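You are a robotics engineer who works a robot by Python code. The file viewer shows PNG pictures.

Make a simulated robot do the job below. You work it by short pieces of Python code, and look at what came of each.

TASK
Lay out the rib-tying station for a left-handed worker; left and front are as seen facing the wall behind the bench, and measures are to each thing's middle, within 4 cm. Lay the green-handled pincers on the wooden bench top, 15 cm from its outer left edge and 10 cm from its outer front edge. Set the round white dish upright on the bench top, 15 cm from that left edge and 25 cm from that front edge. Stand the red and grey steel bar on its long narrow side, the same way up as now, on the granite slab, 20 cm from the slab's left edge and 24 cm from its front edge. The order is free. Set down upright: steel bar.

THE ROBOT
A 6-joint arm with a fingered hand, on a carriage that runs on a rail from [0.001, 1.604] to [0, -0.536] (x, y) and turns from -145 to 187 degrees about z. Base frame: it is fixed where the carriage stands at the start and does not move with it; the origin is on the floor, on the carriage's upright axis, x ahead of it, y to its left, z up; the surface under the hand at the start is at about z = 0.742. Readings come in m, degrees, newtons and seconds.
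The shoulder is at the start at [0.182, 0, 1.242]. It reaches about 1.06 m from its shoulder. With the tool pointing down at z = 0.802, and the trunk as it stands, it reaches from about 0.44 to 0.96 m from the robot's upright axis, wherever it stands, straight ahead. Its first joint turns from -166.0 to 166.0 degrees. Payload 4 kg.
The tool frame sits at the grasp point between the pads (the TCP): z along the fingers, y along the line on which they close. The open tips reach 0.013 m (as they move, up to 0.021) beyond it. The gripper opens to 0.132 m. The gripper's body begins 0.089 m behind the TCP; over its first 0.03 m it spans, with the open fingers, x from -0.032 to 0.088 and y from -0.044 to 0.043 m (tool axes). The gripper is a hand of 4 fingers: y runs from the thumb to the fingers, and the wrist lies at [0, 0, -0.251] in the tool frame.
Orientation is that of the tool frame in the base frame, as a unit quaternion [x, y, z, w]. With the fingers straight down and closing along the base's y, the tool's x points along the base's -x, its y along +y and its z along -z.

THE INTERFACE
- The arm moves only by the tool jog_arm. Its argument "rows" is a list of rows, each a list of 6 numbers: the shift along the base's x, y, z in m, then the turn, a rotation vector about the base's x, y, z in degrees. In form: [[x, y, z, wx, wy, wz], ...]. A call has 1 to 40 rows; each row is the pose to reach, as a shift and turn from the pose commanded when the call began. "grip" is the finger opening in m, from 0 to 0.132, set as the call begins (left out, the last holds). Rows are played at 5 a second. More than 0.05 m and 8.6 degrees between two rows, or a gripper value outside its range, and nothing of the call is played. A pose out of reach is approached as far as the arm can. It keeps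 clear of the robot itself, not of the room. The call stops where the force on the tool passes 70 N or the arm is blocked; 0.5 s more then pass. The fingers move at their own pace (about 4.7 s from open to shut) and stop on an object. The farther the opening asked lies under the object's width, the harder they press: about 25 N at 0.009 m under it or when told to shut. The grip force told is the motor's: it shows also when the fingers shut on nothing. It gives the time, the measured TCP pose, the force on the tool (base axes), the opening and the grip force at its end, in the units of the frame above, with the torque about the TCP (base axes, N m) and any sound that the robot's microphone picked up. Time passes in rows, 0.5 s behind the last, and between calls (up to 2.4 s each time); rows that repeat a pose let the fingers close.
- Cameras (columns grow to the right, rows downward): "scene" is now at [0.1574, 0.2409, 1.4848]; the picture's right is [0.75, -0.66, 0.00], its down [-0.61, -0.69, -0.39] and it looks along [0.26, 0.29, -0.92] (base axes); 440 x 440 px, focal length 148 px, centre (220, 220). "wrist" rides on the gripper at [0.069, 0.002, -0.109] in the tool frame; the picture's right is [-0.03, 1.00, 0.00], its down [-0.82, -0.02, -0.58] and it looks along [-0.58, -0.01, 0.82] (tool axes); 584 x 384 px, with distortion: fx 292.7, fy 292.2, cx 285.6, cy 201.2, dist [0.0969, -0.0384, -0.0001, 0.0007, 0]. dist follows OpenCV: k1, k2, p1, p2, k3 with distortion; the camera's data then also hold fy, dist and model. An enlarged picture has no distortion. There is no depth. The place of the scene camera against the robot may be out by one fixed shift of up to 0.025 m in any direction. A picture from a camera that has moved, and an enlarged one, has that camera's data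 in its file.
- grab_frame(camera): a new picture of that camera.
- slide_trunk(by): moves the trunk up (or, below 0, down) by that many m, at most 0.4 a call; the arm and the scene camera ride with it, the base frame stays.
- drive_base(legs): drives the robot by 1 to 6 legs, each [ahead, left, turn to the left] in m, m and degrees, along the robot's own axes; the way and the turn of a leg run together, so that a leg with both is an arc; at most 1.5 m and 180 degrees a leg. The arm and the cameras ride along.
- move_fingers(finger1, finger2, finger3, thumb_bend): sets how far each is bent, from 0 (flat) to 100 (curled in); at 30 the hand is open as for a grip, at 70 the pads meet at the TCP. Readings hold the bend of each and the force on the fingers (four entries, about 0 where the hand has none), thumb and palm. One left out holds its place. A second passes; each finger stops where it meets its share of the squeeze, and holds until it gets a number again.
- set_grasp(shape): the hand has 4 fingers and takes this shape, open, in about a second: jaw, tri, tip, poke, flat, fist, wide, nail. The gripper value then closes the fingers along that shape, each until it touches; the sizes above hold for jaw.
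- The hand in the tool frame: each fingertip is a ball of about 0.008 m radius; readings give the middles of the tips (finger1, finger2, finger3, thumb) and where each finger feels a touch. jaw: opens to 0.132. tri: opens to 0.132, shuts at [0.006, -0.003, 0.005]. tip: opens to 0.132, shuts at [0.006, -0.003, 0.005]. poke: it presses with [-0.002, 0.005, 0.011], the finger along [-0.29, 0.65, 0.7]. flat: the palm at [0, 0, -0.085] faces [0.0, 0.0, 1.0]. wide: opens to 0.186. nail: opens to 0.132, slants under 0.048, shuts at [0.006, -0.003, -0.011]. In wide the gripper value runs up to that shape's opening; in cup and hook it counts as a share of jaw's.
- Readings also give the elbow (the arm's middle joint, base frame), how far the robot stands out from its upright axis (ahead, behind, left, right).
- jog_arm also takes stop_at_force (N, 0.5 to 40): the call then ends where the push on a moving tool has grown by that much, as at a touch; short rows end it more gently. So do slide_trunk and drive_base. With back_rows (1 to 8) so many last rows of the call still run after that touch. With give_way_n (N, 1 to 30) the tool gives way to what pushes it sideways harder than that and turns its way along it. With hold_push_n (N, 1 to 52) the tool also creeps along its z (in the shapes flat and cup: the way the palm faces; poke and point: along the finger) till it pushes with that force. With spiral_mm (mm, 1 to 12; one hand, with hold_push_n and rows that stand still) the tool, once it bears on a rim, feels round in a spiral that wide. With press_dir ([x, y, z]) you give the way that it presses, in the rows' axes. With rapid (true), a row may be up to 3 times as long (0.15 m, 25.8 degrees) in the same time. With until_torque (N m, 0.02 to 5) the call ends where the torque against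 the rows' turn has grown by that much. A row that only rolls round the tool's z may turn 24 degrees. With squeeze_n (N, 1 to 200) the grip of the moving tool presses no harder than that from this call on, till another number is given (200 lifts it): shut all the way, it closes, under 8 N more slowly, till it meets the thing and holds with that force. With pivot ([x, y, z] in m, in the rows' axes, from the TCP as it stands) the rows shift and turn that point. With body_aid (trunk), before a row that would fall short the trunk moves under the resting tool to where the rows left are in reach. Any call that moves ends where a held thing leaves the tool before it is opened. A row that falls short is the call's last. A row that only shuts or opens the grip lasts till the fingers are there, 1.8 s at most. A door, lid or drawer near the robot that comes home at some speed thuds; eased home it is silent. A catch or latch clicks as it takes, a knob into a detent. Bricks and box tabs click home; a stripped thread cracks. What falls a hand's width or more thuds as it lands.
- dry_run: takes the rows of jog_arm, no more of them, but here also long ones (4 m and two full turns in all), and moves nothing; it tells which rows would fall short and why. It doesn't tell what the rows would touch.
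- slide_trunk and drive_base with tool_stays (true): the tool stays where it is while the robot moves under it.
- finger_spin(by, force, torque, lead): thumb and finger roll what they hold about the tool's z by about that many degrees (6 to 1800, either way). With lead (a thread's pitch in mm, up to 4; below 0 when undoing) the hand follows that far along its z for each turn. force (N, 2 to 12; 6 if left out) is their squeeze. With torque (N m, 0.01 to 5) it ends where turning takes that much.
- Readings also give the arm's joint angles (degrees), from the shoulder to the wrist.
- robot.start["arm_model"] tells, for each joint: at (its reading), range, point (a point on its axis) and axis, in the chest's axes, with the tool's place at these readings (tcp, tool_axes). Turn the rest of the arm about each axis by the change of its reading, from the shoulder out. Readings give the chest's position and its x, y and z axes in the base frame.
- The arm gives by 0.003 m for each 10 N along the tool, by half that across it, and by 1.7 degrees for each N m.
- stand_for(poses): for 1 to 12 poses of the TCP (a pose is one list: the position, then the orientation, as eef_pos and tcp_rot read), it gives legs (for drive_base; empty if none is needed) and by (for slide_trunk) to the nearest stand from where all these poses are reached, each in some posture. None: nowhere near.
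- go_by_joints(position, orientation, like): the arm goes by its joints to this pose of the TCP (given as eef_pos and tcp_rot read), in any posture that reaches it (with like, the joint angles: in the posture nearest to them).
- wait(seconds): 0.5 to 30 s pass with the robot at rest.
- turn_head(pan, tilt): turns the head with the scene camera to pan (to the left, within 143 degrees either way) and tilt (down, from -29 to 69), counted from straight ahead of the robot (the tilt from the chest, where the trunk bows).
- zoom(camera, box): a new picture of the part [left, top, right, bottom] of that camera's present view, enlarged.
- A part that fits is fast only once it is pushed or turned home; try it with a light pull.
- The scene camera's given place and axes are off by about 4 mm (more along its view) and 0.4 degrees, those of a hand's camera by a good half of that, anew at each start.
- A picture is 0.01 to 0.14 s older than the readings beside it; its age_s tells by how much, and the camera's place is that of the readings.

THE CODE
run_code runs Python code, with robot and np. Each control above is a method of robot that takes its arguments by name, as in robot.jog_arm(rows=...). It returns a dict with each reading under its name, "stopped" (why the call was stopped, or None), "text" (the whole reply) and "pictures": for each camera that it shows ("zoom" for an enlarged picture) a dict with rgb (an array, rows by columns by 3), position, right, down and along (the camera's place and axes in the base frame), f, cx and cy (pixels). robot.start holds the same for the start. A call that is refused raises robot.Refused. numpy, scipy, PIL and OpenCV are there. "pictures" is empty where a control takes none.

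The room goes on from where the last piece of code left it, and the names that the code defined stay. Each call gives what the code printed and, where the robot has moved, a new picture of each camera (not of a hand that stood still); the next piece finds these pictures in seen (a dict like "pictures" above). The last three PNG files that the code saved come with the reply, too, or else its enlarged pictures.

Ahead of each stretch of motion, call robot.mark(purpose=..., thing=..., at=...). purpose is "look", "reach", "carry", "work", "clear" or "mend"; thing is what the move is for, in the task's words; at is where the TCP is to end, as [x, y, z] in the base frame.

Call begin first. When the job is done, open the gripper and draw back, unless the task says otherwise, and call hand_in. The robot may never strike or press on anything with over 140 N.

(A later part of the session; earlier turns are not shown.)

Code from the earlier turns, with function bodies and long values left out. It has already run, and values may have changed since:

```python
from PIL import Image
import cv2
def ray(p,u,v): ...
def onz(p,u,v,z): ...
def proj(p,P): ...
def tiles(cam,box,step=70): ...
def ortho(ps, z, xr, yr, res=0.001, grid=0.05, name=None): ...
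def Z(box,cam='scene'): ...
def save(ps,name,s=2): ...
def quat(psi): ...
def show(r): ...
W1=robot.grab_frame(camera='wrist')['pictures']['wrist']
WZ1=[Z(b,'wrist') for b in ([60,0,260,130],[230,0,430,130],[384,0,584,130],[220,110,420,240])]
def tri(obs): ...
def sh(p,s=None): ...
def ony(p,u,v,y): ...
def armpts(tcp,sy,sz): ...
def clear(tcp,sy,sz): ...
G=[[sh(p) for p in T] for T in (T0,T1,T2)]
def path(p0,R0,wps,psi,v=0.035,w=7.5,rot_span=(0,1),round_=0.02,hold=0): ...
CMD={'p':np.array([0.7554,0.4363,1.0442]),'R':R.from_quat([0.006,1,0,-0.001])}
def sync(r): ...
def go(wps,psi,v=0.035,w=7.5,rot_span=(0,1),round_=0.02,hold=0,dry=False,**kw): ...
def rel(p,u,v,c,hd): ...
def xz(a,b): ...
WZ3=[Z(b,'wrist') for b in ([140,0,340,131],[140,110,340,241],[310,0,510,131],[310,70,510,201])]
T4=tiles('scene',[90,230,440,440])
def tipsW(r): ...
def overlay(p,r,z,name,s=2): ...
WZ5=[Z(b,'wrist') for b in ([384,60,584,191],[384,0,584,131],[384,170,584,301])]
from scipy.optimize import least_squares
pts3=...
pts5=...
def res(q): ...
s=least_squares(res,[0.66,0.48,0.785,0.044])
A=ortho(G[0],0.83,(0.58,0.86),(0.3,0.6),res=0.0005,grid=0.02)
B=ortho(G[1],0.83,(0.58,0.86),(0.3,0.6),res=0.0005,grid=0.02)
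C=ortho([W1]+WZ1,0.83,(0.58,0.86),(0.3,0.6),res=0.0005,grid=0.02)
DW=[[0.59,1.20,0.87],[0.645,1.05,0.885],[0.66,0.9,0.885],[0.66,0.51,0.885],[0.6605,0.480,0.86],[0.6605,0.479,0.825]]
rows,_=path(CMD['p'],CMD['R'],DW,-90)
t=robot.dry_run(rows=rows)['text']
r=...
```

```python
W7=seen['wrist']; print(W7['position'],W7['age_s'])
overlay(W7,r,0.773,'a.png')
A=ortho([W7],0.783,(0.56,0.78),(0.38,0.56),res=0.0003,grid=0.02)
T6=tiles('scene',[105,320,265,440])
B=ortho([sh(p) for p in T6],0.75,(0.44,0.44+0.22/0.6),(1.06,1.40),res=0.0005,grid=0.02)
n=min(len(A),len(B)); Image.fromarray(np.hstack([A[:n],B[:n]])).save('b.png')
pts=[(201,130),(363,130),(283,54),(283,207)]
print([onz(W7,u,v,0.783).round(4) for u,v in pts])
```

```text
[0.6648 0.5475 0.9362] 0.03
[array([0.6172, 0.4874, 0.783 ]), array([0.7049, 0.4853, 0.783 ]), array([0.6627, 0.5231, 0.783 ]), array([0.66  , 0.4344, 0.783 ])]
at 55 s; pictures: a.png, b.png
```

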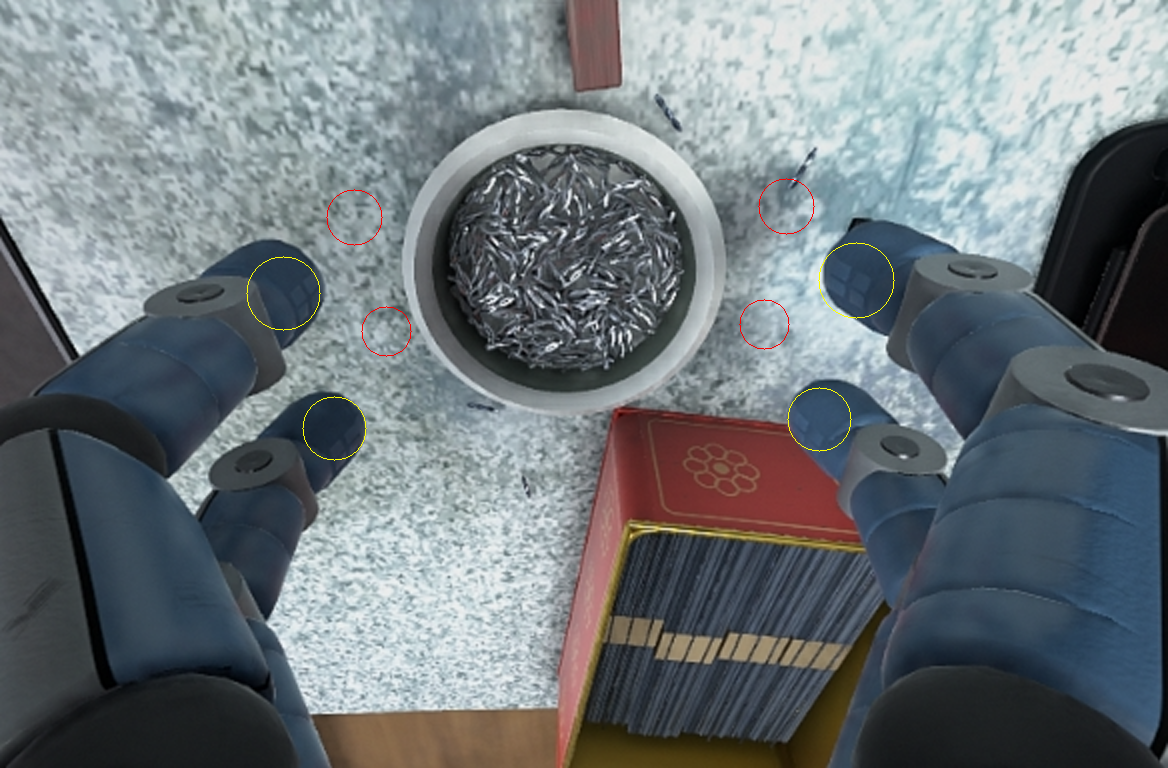

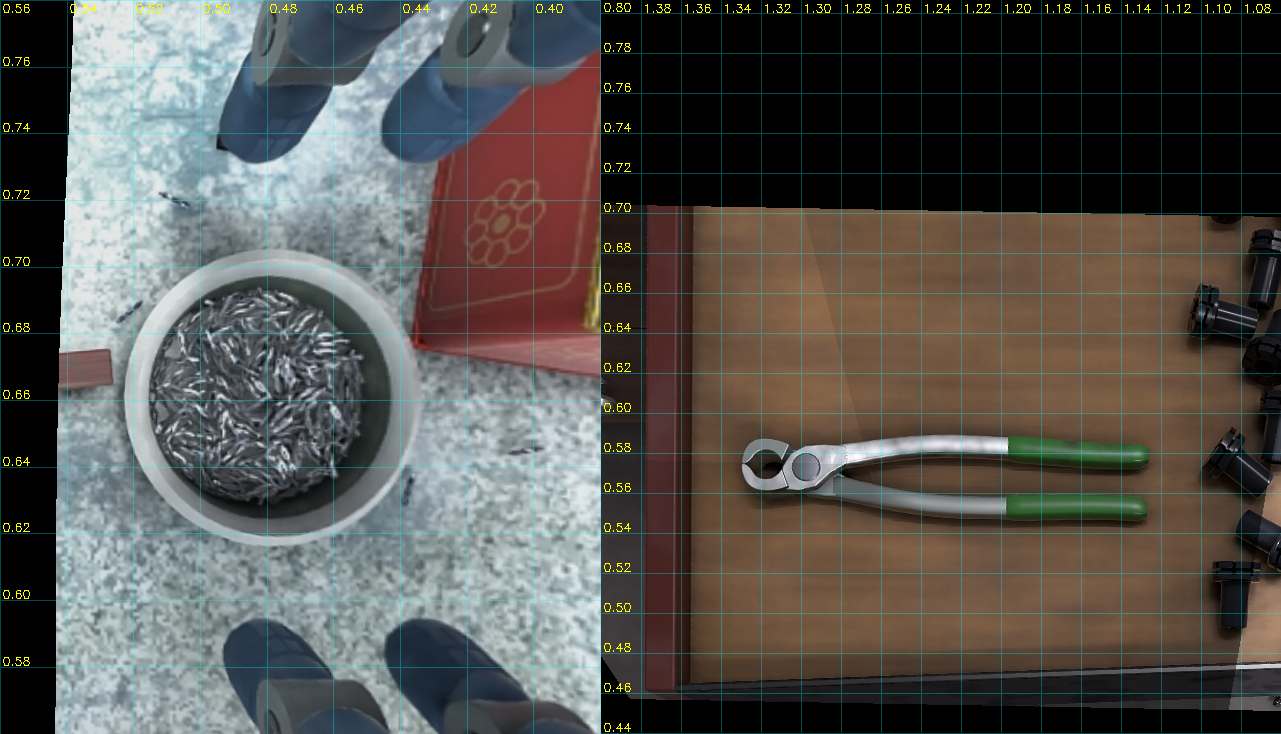

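```python
robot.mark(purpose='reach',thing='round white dish',at=[0.660,0.479,0.777])
r=go([[0.6595,0.479,0.7765]],-90,v=0.015,stop_at_force=6); show(r)
if not r['stopped']:
    r=robot.jog_arm(rows=[[0,0,0,0,0,0]]*5,grip=0.0,squeeze_n=14); show(r)
```

```text
stopped None
time 57.7
eef_pos [0.6618, 0.4778, 0.777]
tcp_rot [0.707, 0.708, -0.001, -0.001]
force [0.5, 0.5, -0.5]
moment [0.01, -0.01, -0.01]
grip_width 0.0993
grip_force 0.1
bend [39.0, 39.0, 39.0, 41.0]
finger forces [0.0, 0.0, 0.0, 0.1, 0.1, 0.0]
fingertips [[0.018, 0.0584, 0.0053], [-0.0179, 0.0589, 0.0057], [-0.0173, -0.0584, 0.0055], [0.0181, -0.0595, 0.0053]]
joint angles [50.9, 39.4, 0.0, 101.5, -0.2, 39.2, -51.8]
robot x, y, heading [-0.0016, 0.9334, -0.7]
joints allow a turn about the tool's z of [220.0, -120.0]
stops so far 1
stopped None
time 60.7
eef_pos [0.6618, 0.4776, 0.777]
tcp_rot [0.707, 0.708, -0.001, -0.001]
force [0.2, -1.2, -0.6]
moment [0.0, 0.0, -0.02]
grip_width 0.069
grip_force 13.9
bend [48.0, 47.0, 49.0, 50.0]
finger forces [12.3, 12.1, 11.2, 0.0, 11.7, 0.0]
fingertips [[0.0182, 0.0451, 0.0049], [-0.0178, 0.0464, 0.0059], [-0.018, -0.0437, 0.0057], [0.0192, -0.0409, 0.0046]]
joint angles [50.9, 39.4, 0.0, 101.5, -0.2, 39.2, -51.8]
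robot x, y, heading [-0.0016, 0.9333, -0.7]
mean force [0.04, -0.02, -0.13]
touch [[0.0163, 0.0398, 0.0041], [-0.0158, 0.0411, 0.0037], [-0.0155, -0.0378, 0.0042], [0.0159, -0.0369, 0.0017]]
joints allow a turn about the tool's z of [220.0, -120.0]
stops so far 1
at 61 s; pictures: scene, wrist
```

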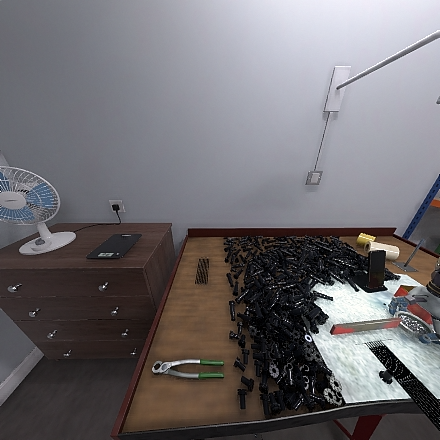

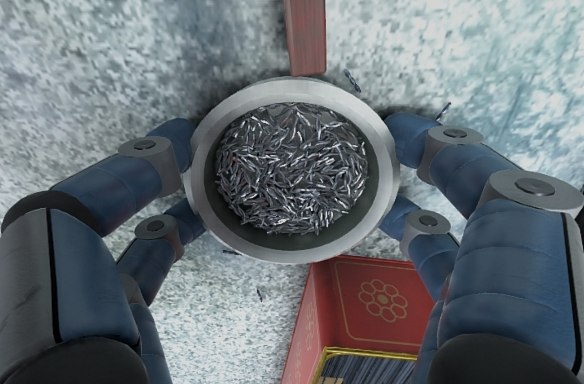

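```python
robot.mark(purpose='carry',thing='round white dish',at=[0.719,1.226,0.759])
r=go([[0.6595,0.478,0.85]],-90,v=0.02,hold=2); show(r)
DW2=[[0.662,0.51,0.885],[0.69,0.85,0.89],[0.717,1.19,0.875],[0.719,1.226,0.84],[0.719,1.226,0.785]]
go(DW2,-90,v=0.032,dry=True)
```

```text
stopped None
time 62.2
eef_pos [0.6607, 0.4793, 0.8513]
tcp_rot [0.707, 0.708, -0.001, -0.001]
force [0.7, -0.3, -1.2]
moment [0.0, 0.0, -0.05]
grip_width 0.069
grip_force 13.7
bend [48.0, 47.0, 49.0, 50.0]
finger forces [12.2, 12.2, 11.3, 0.0, 11.7, 0.0]
fingertips [[0.0182, 0.0451, 0.0049], [-0.0178, 0.0464, 0.0059], [-0.018, -0.0437, 0.0057], [0.0192, -0.0409, 0.0046]]
joint angles [51.0, 32.9, 0.0, 99.6, -0.2, 47.6, -52.0]
robot x, y, heading [-0.0016, 0.9333, -0.7]
mean force [-0.05, -0.08, -0.5]
touch [[0.0155, 0.0407, 0.0036], [-0.0158, 0.0411, 0.0039], [-0.0157, -0.0382, 0.0041], [0.0159, -0.0371, 0.0021]]
joints allow a turn about the tool's z of [220.0, -120.0]
stops so far 1
36 every row is in reach
fingertips at the last pose, as now bent (base frame): [[0.766, 1.244, 0.78], [0.767, 1.208, 0.781], [0.678, 1.208, 0.78], [0.68, 1.245, 0.78]]
at 62 s; pictures: scene, wrist
```

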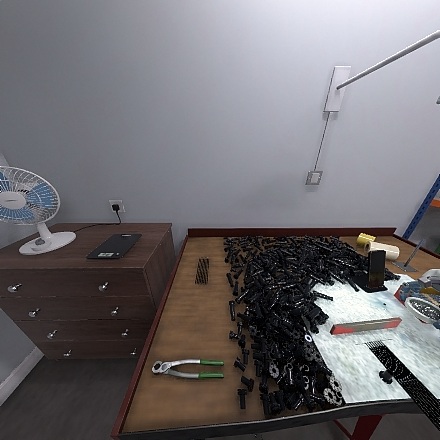

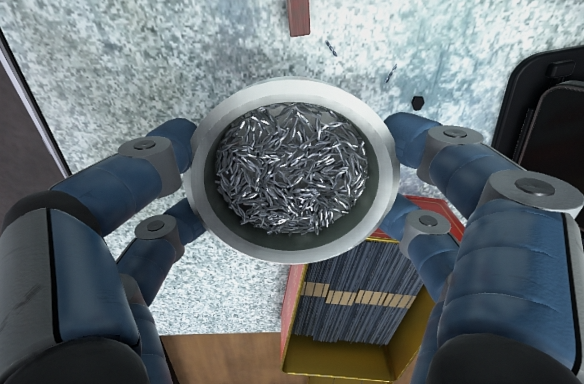

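```python
robot.mark(purpose='carry',thing='round white dish',at=[0.719,1.226,0.759])
r=go(DW2,-90,v=0.032,round_=0.025); print(r['stopped'],r['eef_pos'],r['grip_width'],r['finger forces'])
if not r['stopped']:
    rows=[[0,0,dz,0,0,0] for dz in [-0.005,-0.010,-0.015,-0.019,-0.022,-0.024,-0.0255,-0.027,-0.0285,-0.030,-0.0315,-0.033,-0.035]]
    r=robot.jog_arm(rows=rows,stop_at_force=3.5); show(r); sync(r)
```

```text
None [0.7203, 1.2249, 0.7865] 0.0695 [12.1, 12.3, 12.1, 0.0, 12.3, 0.1]
stopped stopped in row 10: the force on the tool changed by as much as was asked; the commanded pose now lies on the row's line, as far along as the tool got
time 72.4
eef_pos [0.7202, 1.2263, 0.7591]
tcp_rot [0.707, 0.708, -0.002, 0.0]
force [0.8, 0.2, 1.1]
moment [-0.03, -0.02, 0.0]
grip_width 0.0695
grip_force 13.8
bend [48.0, 47.0, 49.0, 50.0]
finger forces [12.3, 12.3, 12.3, 0.0, 12.3, 0.0]
fingertips [[0.0182, 0.0451, 0.0049], [-0.0176, 0.0463, 0.0062], [-0.0175, -0.0421, 0.0044], [0.0182, -0.0406, 0.0054]]
joint angles [-37.3, 35.8, 0.0, 113.4, 0.0, 30.9, 36.1]
robot x, y, heading [-0.0016, 0.9334, -0.7]
touch [[0.0158, 0.0405, 0.0042], [-0.0165, 0.041, 0.0047], [-0.0168, -0.0377, 0.0036], [0.0156, -0.0374, 0.0017]]
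joints allow a turn about the tool's z of [130.0, -210.0]
stops so far 1
stopped in row 10 the force on the tool changed by as much as was asked; the commanded pose now lies on the row's line, as far along as the tool got
at 72 s; pictures: scene, wrist
```

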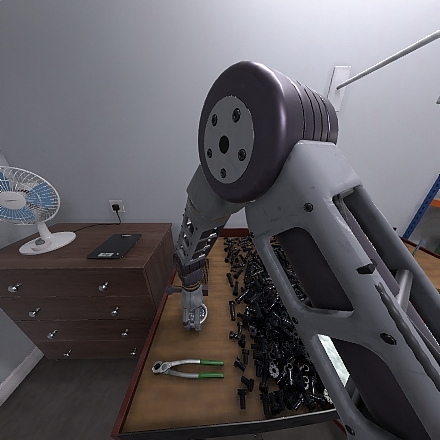

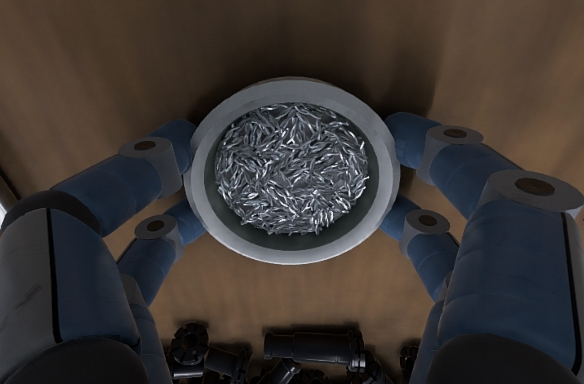

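```python
robot.mark(purpose='clear',thing='round white dish',at=[0.720,1.226,0.81])
r=robot.jog_arm(rows=[[0,0,0,0,0,0],[0,0,0.004,0,0,0],[0,0,0.016,0,0,0],[0,0,0.034,0,0,0],[0,0,0.052,0,0,0]],grip=0.10); print(r['stopped'],r['time'],r['eef_pos'],r['grip_width'],r['force']); sync(r)
robot.mark(purpose='reach',thing='red and grey steel bar',at=[0.658,0.650,0.788])
BW=[[0.715,1.19,0.875],[0.68,0.92,0.885],[0.658,0.74,0.88]]
rows,_=path(CMD['p'],CMD['R'],BW,-85.2); t=robot.dry_run(rows=rows)['text']; print(t)
if 'every row' in t and r['grip_force']<2:
    r=go(BW,-85.2,grip=0.04); show(r)
```

```text
None 75.0 [0.7211, 1.2243, 0.8103] 0.1009 [0.8, 0.2, -0.1]
every row is in reach
fingertips at the last pose, as now bent (base frame): [[0.714, 0.764, 0.876], [0.718, 0.728, 0.875], [0.602, 0.719, 0.875], [0.598, 0.755, 0.875]]
stopped None
time 79.6
eef_pos [0.658, 0.741, 0.8801]
tcp_rot [0.678, 0.735, 0.003, 0.0]
force [0.5, -0.1, 0.4]
moment [0.0, 0.0, -0.03]
grip_width 0.0406
grip_force 0.0
bend [58.0, 58.0, 58.0, 57.0]
finger forces [0.1, 0.1, 0.0, 0.0, 0.0, 0.0]
fingertips [[0.0181, 0.0271, 0.0048], [-0.0177, 0.0279, 0.0048], [-0.0178, -0.0277, 0.005], [0.0174, -0.0277, 0.0047]]
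joint angles [27.2, 11.7, 0.0, 129.5, 0.5, 38.6, -33.2]
robot x, y, heading [-0.0016, 0.9333, -0.7]
joints allow a turn about the tool's z of [200.0, -140.0]
stops so far 1
at 80 s; pictures: scene, wrist
```

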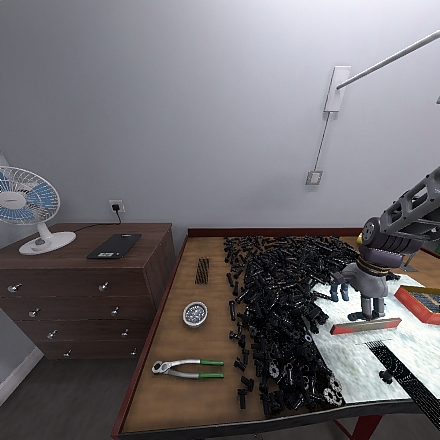

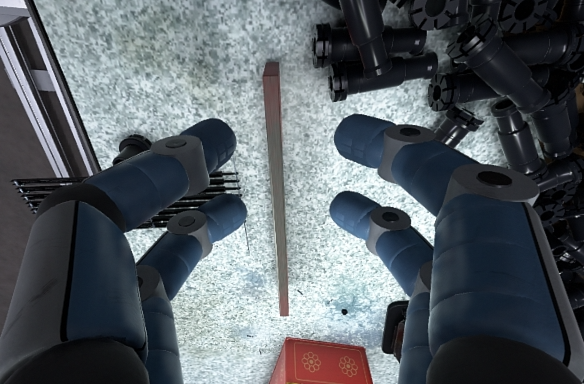

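```python
W8=seen['wrist']
WZ8=[Z(b,'wrist') for b in ([190,20,390,151],[190,130,390,261],[190,230,390,361],[330,20,530,151],[330,130,530,261])]
A=ortho([W8]+WZ8,0.803,(0.58,0.86),(0.44,0.82),res=0.0004,grid=0.02,name='a.png')
def box(img,c,psi,xr,yr,res,col):
    a=np.radians(psi+90); u=np.array([-np.sin(a),np.cos(a)]); n=np.array([np.cos(a),np.sin(a)])
    P=[np.array(c)+i*0.12*u+j*0.005*n for i,j in((1,1),(1,-1),(-1,-1),(-1,1))]
    f=lambda p:(int((yr[1]-p[1])/res),int((xr[1]-p[0])/res))
    cv2.polylines(img,[np.array([f(p) for p in P])],True,col,1)
    for i in(1,-1):
        for j in(1,-1): cv2.circle(img,f(np.array(c)+i*0.018*u+j*0.026*n),int(0.011/res),col,1)
xr=(0.47,0.88);yr=(0.43,0.87)
B=ortho([W8]+WZ8,0.762,xr,yr,res=0.0005,grid=0.05); C=ortho(G[1],0.764,xr,yr,res=0.0005,grid=0.05)
for im in(B,C): box(im,(0.737,0.624),-86,xr,yr,0.0005,(255,0,255))
Image.fromarray(np.hstack([B,C])).save('b.png')
save([WZ8[3]],'c.png')
```

```text
at 80 s; pictures: a.png, b.png, c.png
```

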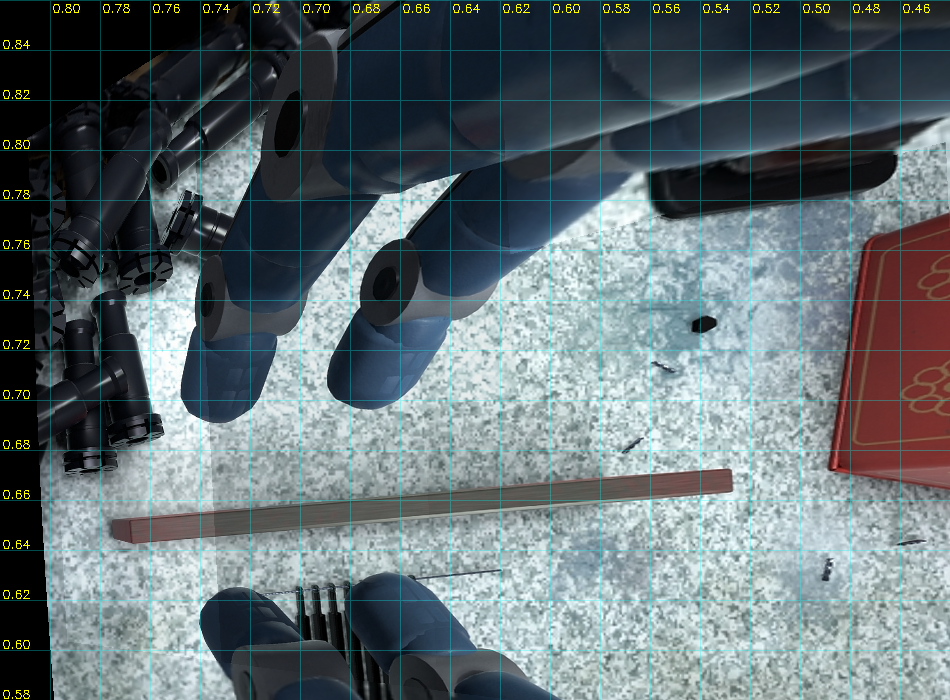

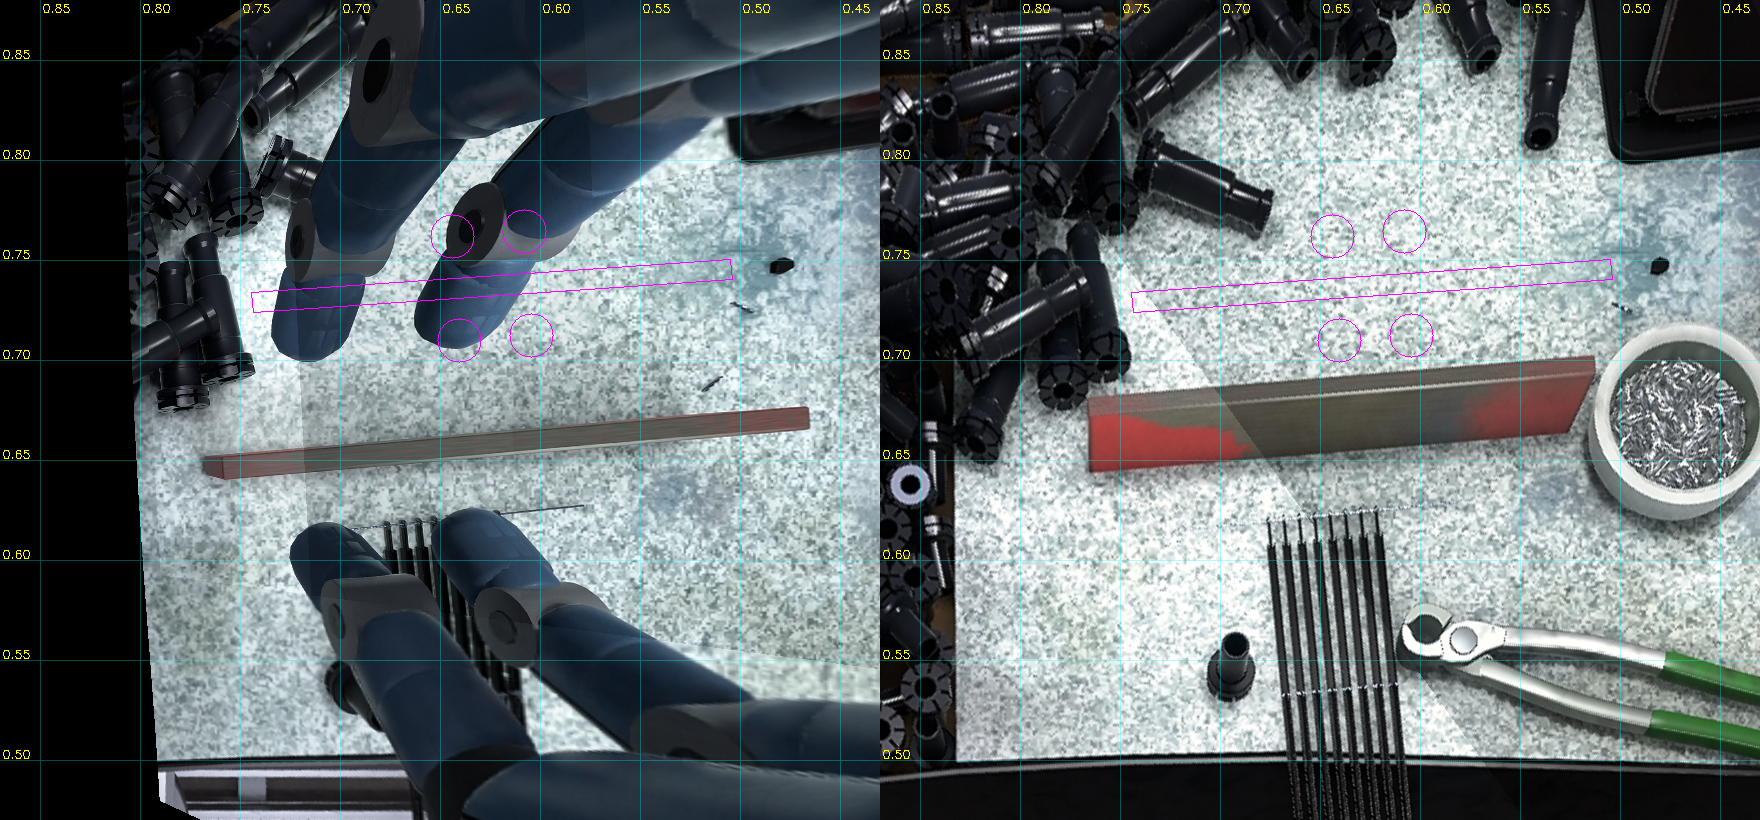

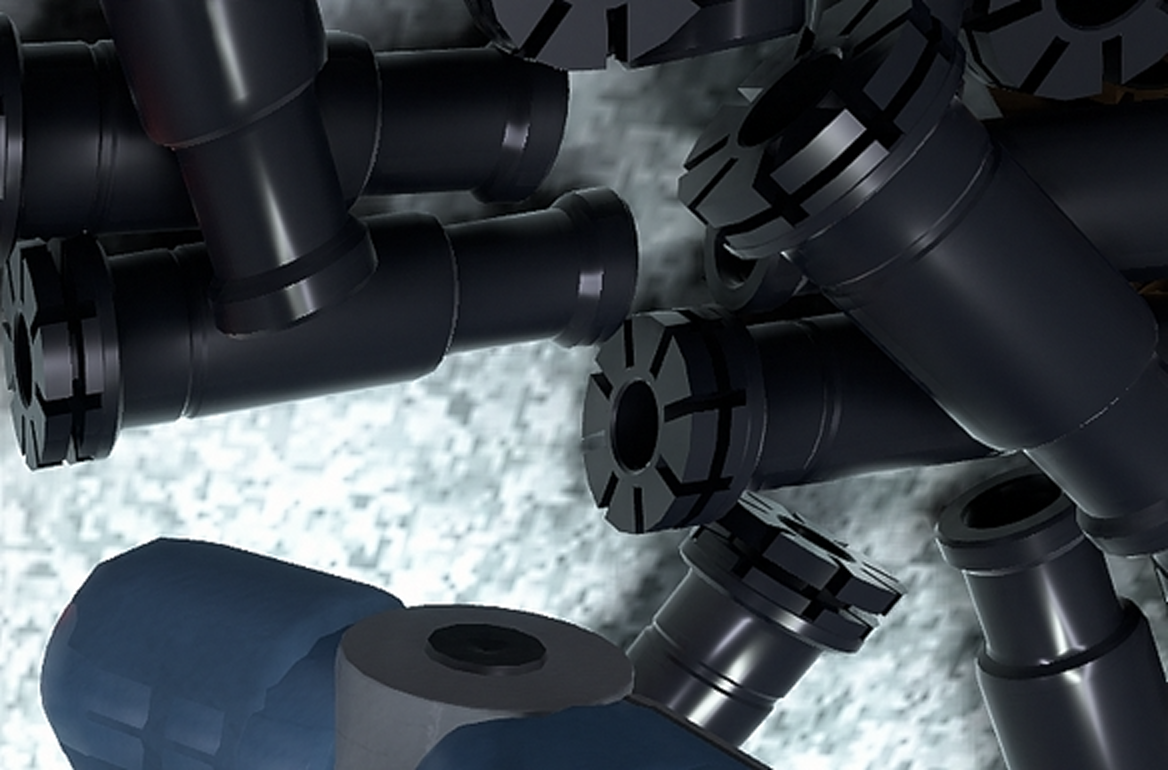

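```python
robot.mark(purpose='reach',thing='red and grey steel bar',at=[0.6575,0.648,0.790])
r=go([[0.6565,0.655,0.845],[0.6565,0.648,0.825],[0.6565,0.648,0.790]],-85.1,v=0.025,round_=0.012,grip=0.032); show(r)
```

```text
stopped None
time 81.7
eef_pos [0.6566, 0.6477, 0.7921]
tcp_rot [0.675, 0.738, 0.002, 0.001]
force [0.3, 0.0, -0.1]
moment [-0.01, 0.01, 0.02]
grip_width 0.0318
grip_force 0.1
bend [61.0, 60.0, 60.0, 60.0]
finger forces [0.1, 0.0, 0.0, 0.0, 0.0, 0.0]
fingertips [[0.0179, 0.0225, 0.0051], [-0.0174, 0.024, 0.0047], [-0.018, -0.0237, 0.0051], [0.0172, -0.0234, 0.005]]
joint angles [37.7, 26.7, 0.0, 124.8, 0.1, 28.3, -44.0]
robot x, y, heading [-0.0016, 0.9334, -0.7]
joints allow a turn about the tool's z of [210.0, -130.0]
stops so far 1
at 82 s; pictures: scene, wrist
```

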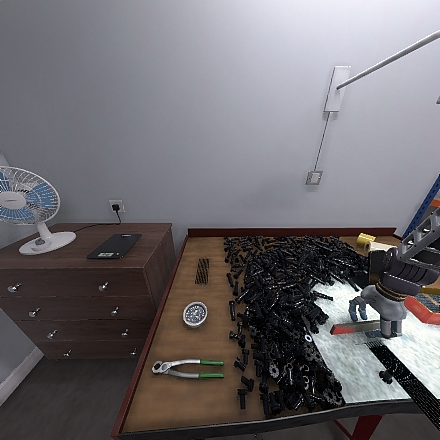

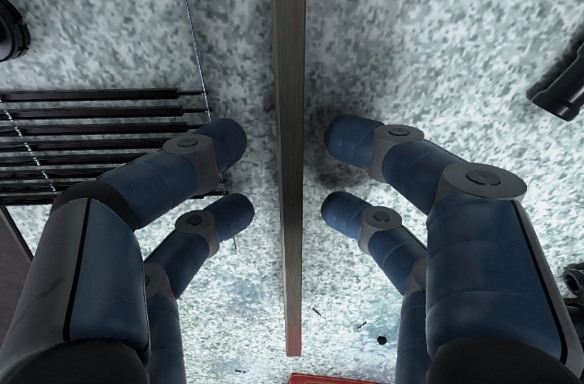

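```python
r=robot.jog_arm(rows=[[0.0018,0,-0.001,0,0,0]]*7,grip=0.0,squeeze_n=28); show(r); CMD['p']=CMD['p']+[0.0018,0,-0.001]
```

```text
stopped None
time 84.1
eef_pos [0.6586, 0.6499, 0.7888]
tcp_rot [0.675, 0.738, 0.002, 0.001]
force [-1.4, -0.5, -0.7]
moment [0.04, 0.03, 0.0]
grip_width 0.0045
grip_force 25.4
bend [69.0, 69.0, 70.0, 69.0]
finger forces [22.8, 21.2, 20.8, 0.0, 23.8, 0.0]
fingertips [[0.0179, 0.0093, 0.0052], [-0.0182, 0.0106, 0.0048], [-0.0189, -0.0093, 0.0041], [0.0186, -0.0091, 0.0046]]
joint angles [37.6, 27.1, 0.0, 124.6, 0.2, 28.2, -44.0]
robot x, y, heading [-0.0016, 0.9334, -0.7]
mean force [-0.11, -0.12, 0.12]
touch [[0.0182, 0.0053, 0.0049], [-0.0171, 0.0051, 0.0055], [-0.0185, -0.004, 0.0058], [0.0186, -0.0035, 0.0048]]
joints allow a turn about the tool's z of [210.0, -130.0]
stops so far 1
at 84 s; pictures: scene, wrist
```

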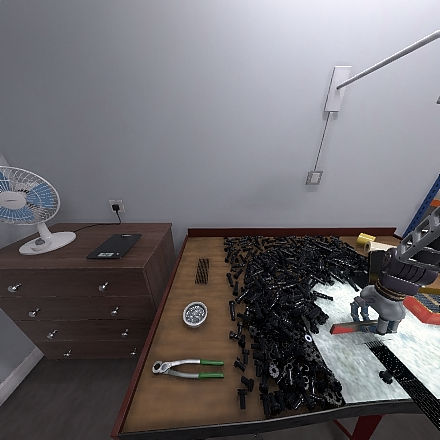

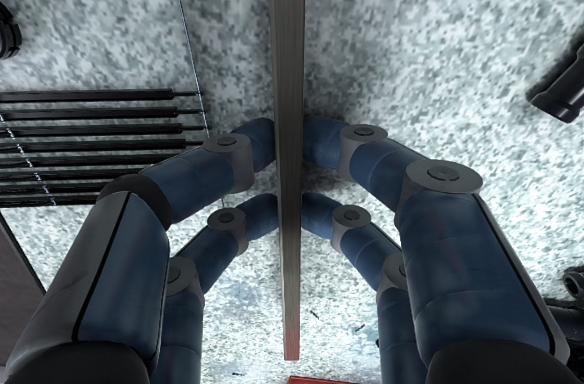

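```python
W9=seen['wrist']
robot.mark(purpose='carry',thing='red and grey steel bar',at=[0.738,0.623,0.789])
r=go([[0.6583,0.648,0.83]],-85.1,v=0.012,hold=2); show(r)
```

```text
stopped None
time 85.6
eef_pos [0.6573, 0.6487, 0.8324]
tcp_rot [0.676, 0.737, 0.002, 0.001]
force [0.4, -0.4, -7.8]
moment [0.01, 0.04, 0.04]
grip_width 0.0045
grip_force 25.0
bend [69.0, 69.0, 70.0, 69.0]
finger forces [22.8, 21.4, 20.7, 0.0, 23.4, 0.1]
fingertips [[0.0179, 0.0093, 0.0052], [-0.0182, 0.0106, 0.0048], [-0.0189, -0.0093, 0.0041], [0.0186, -0.0091, 0.0046]]
joint angles [37.7, 22.1, 0.0, 123.4, 0.1, 34.2, -43.9]
robot x, y, heading [-0.0016, 0.9333, -0.7]
mean force [-0.07, 0.11, -7.31]
touch [[0.0179, 0.006, 0.0043], [-0.0184, 0.004, 0.005], [-0.0187, -0.0043, 0.0047], [0.0181, -0.0039, 0.0042]]
joints allow a turn about the tool's z of [210.0, -130.0]
stops so far 1
at 86 s; pictures: scene, wrist
```

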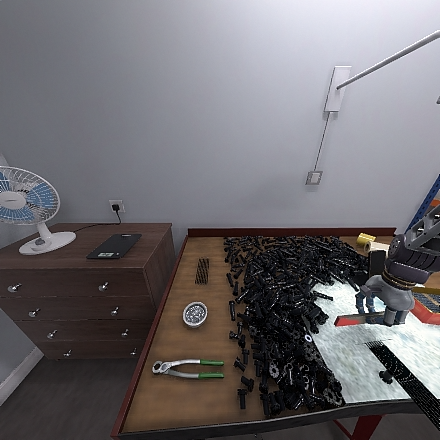

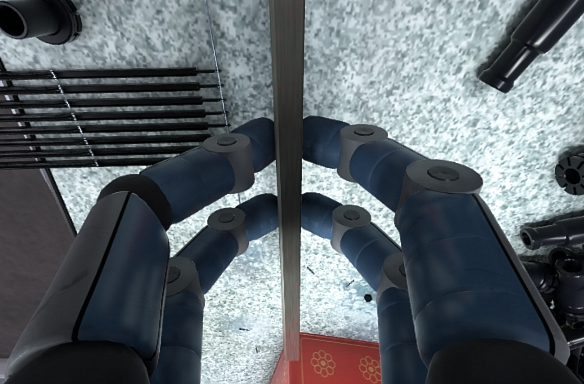

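```python
robot.mark(purpose='carry',thing='red and grey steel bar',at=[0.738,0.623,0.789])
r=go([[0.69,0.627,0.832],[0.738,0.623,0.828],[0.738,0.623,0.802]],-85.1,v=0.018,round_=0.01); print(r['stopped'],r['eef_pos'],r['force'],r['moment'])
if not r['stopped'] and r['force'][2]<-6 and abs(r['moment'][0])<0.12:
    rows=[[0,0,dz,0,0,0] for dz in [-0.004,-0.007,-0.009,-0.0105,-0.012,-0.013,-0.014,-0.015,-0.016,-0.017,-0.018,-0.019,-0.02]]
    r=robot.jog_arm(rows=rows,stop_at_force=8); show(r); sync(r)
```

```text
None [0.7392, 0.6241, 0.8031] [-0.4, -0.2, -8.3] [-0.01, 0.01, 0.0]
stopped stopped in row 12: the force on the tool changed by as much as was asked; the commanded pose now lies on the row's line, as far along as the tool got
time 90.7
eef_pos [0.7373, 0.6239, 0.7886]
tcp_rot [0.675, 0.738, 0.002, 0.001]
force [0.3, 0.2, -4.3]
moment [0.06, -0.03, 0.02]
grip_width 0.0045
grip_force 24.6
bend [69.0, 69.0, 70.0, 69.0]
finger forces [23.1, 22.2, 21.4, 0.0, 23.9, 0.1]
fingertips [[0.0179, 0.0093, 0.0052], [-0.0182, 0.0106, 0.0048], [-0.0191, -0.009, 0.005], [0.0186, -0.0091, 0.0046]]
joint angles [34.3, 33.8, 0.0, 110.6, 0.2, 35.4, -40.6]
robot x, y, heading [-0.0016, 0.9333, -0.7]
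touch [[0.0183, 0.0056, 0.0044], [-0.0172, 0.0047, 0.0046], [-0.0179, -0.0038, 0.0048], [0.0182, -0.0039, 0.0043]]
joints allow a turn about the tool's z of [210.0, -130.0]
stops so far 1
stopped in row 12 the force on the tool changed by as much as was asked; the commanded pose now lies on the row's line, as far along as the tool got
at 91 s; pictures: scene, wrist
```

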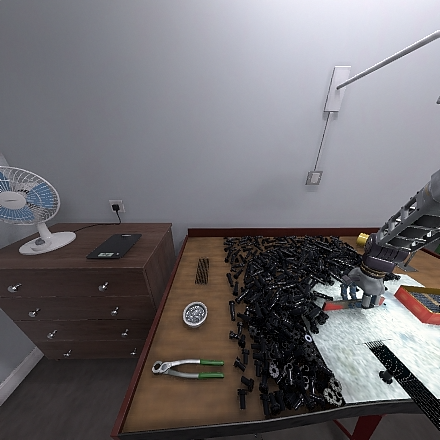

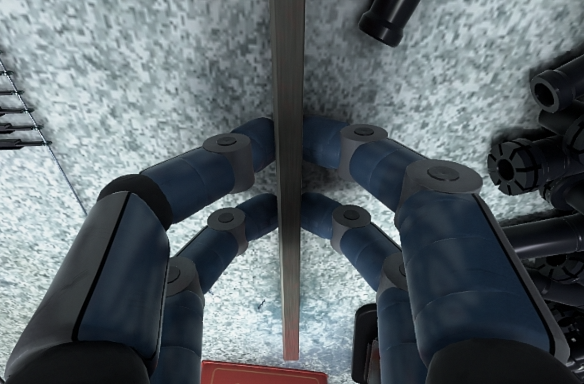

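```python
robot.mark(purpose='clear',thing='red and grey steel bar',at=[0.68,0.76,0.95])
r=robot.jog_arm(rows=[[0,0,-0.0004,0,0,0]]*3,grip=0.036); print(r['stopped'],r['eef_pos'],r['grip_width'],r['force'],r['finger forces'],r['fingertips'])
CW=[[0.7373,0.6239,0.87],[0.68,0.76,0.95]]
rows,_=path(CMD['p'],CMD['R'],CW,-85.1); t=robot.dry_run(rows=rows)['text']; print(t)
if r['grip_width']>0.028 and 'every row' in t:
    r=go(CW,-85.1,v=0.028,round_=0.015); show(r); print(r['elbow'])
```

```text
None [0.7373, 0.6238, 0.7885] 0.0375 [-0.2, -0.3, 0.5] [0.0, 0.0, 0.1, 0.1, 0.1, 0.0] [[0.018, 0.0256, 0.0048], [-0.0173, 0.0257, 0.0052], [-0.0186, -0.0249, 0.0052], [0.0185, -0.0259, 0.0049]]
every row is in reach
fingertips at the last pose, as now bent (base frame): [[0.705, 0.781, 0.944], [0.708, 0.745, 0.944], [0.657, 0.741, 0.944], [0.653, 0.776, 0.944]]
stopped None
time 96.1
eef_pos [0.6812, 0.76, 0.9485]
tcp_rot [0.679, 0.734, -0.004, 0.0]
force [-0.4, -0.3, 0.7]
moment [0.02, -0.03, 0.04]
grip_width 0.0375
grip_force 0.1
bend [59.0, 59.0, 60.0, 59.0]
finger forces [0.0, 0.0, 0.1, 0.0, 0.2, 0.0]
fingertips [[0.018, 0.0256, 0.0048], [-0.0173, 0.0257, 0.0052], [-0.0186, -0.0249, 0.0052], [0.0185, -0.0259, 0.0049]]
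joint angles [22.9, 6.7, 0.0, 122.8, -0.5, 50.5, -28.2]
robot x, y, heading [-0.0016, 0.9333, -0.7]
joints allow a turn about the tool's z of [200.0, -140.0]
stops so far 1
[0.3907, 0.8886, 1.4087]
at 96 s; pictures: scene, wrist
```

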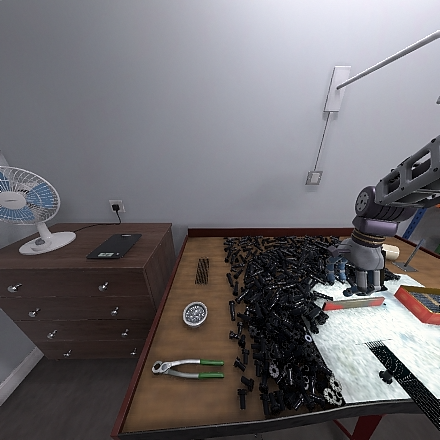

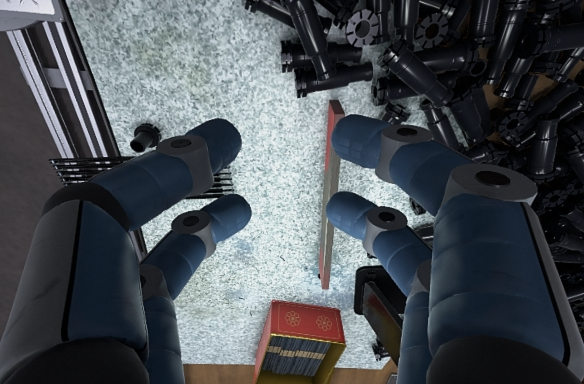

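```python
T7=[sh(p) for p in tiles('scene',[90,230,440,440])]
ortho(T7,0.756,(0.42,0.92),(1.02,1.42),res=0.0005,grid=0.05,name='a.png')
ortho(T7,0.759,(0.42,0.92),(0.40,0.90),res=0.0005,grid=0.05,name='b.png')
A=ortho([sh(p) for p in T4],0.75,(0.42,1.25),(0.0,1.42),res=0.0016,grid=0); B=ortho(T7,0.75,(0.42,1.25),(0.0,1.42),res=0.0016,grid=0)
Image.fromarray(np.vstack([A,B])).save('c.png')
```

```text
at 96 s; pictures: a.png, b.png, c.png
```

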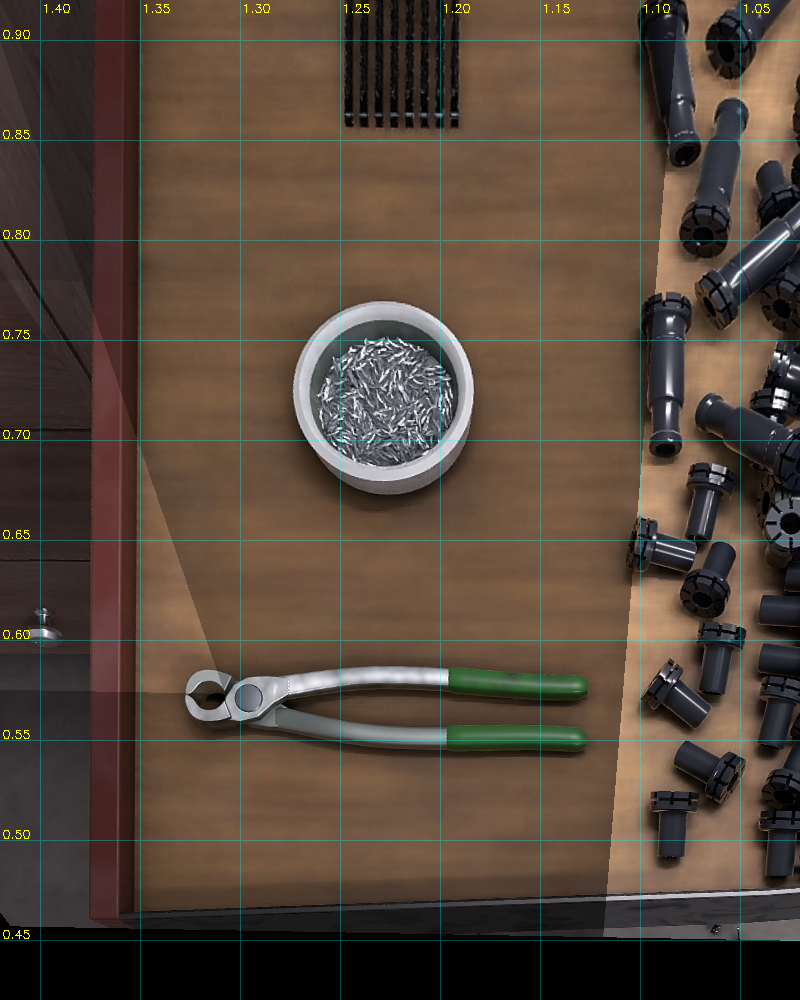

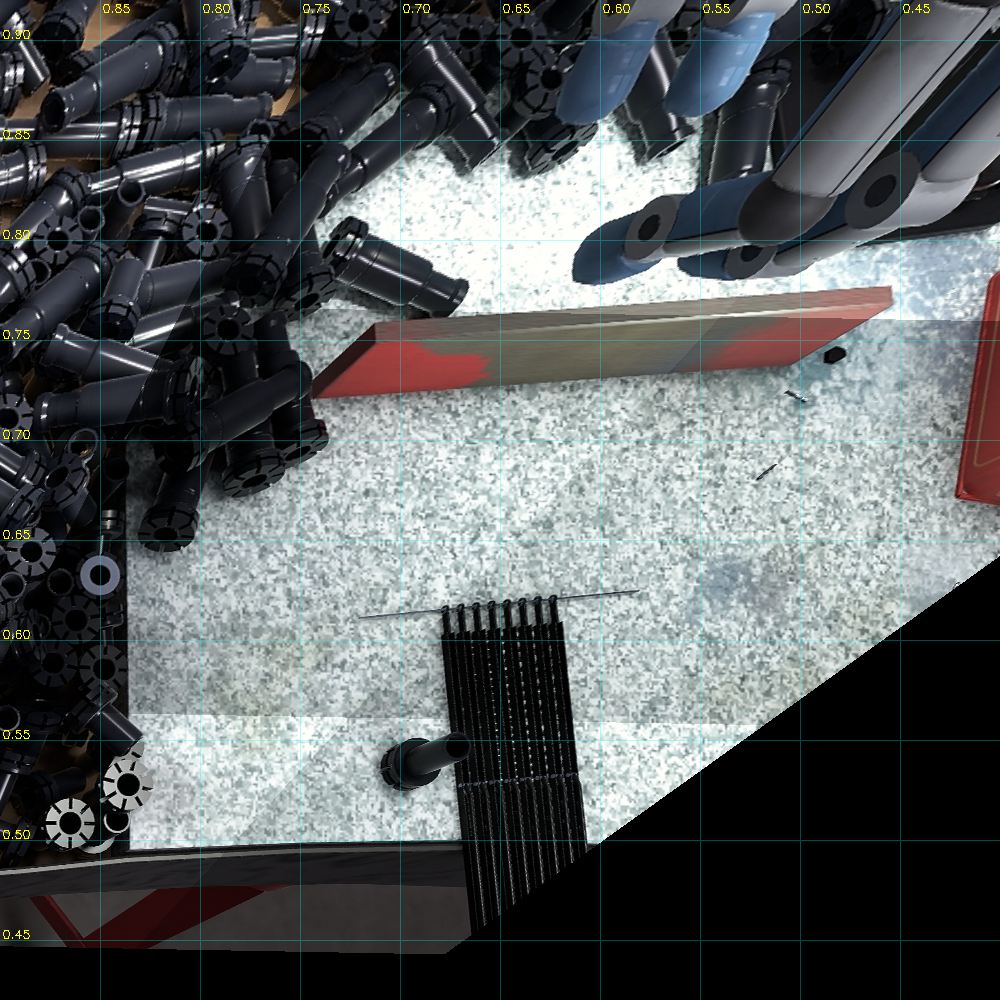

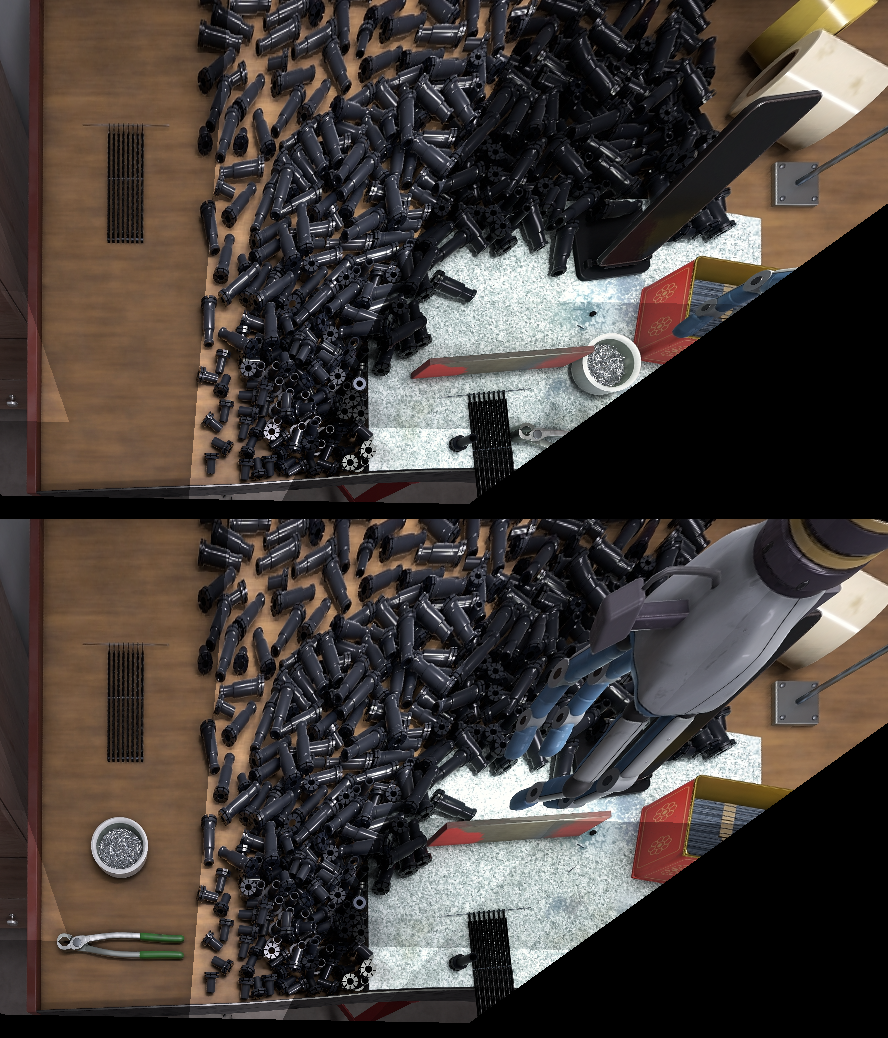

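Request:
hand_in()

```text
Handed in.
```

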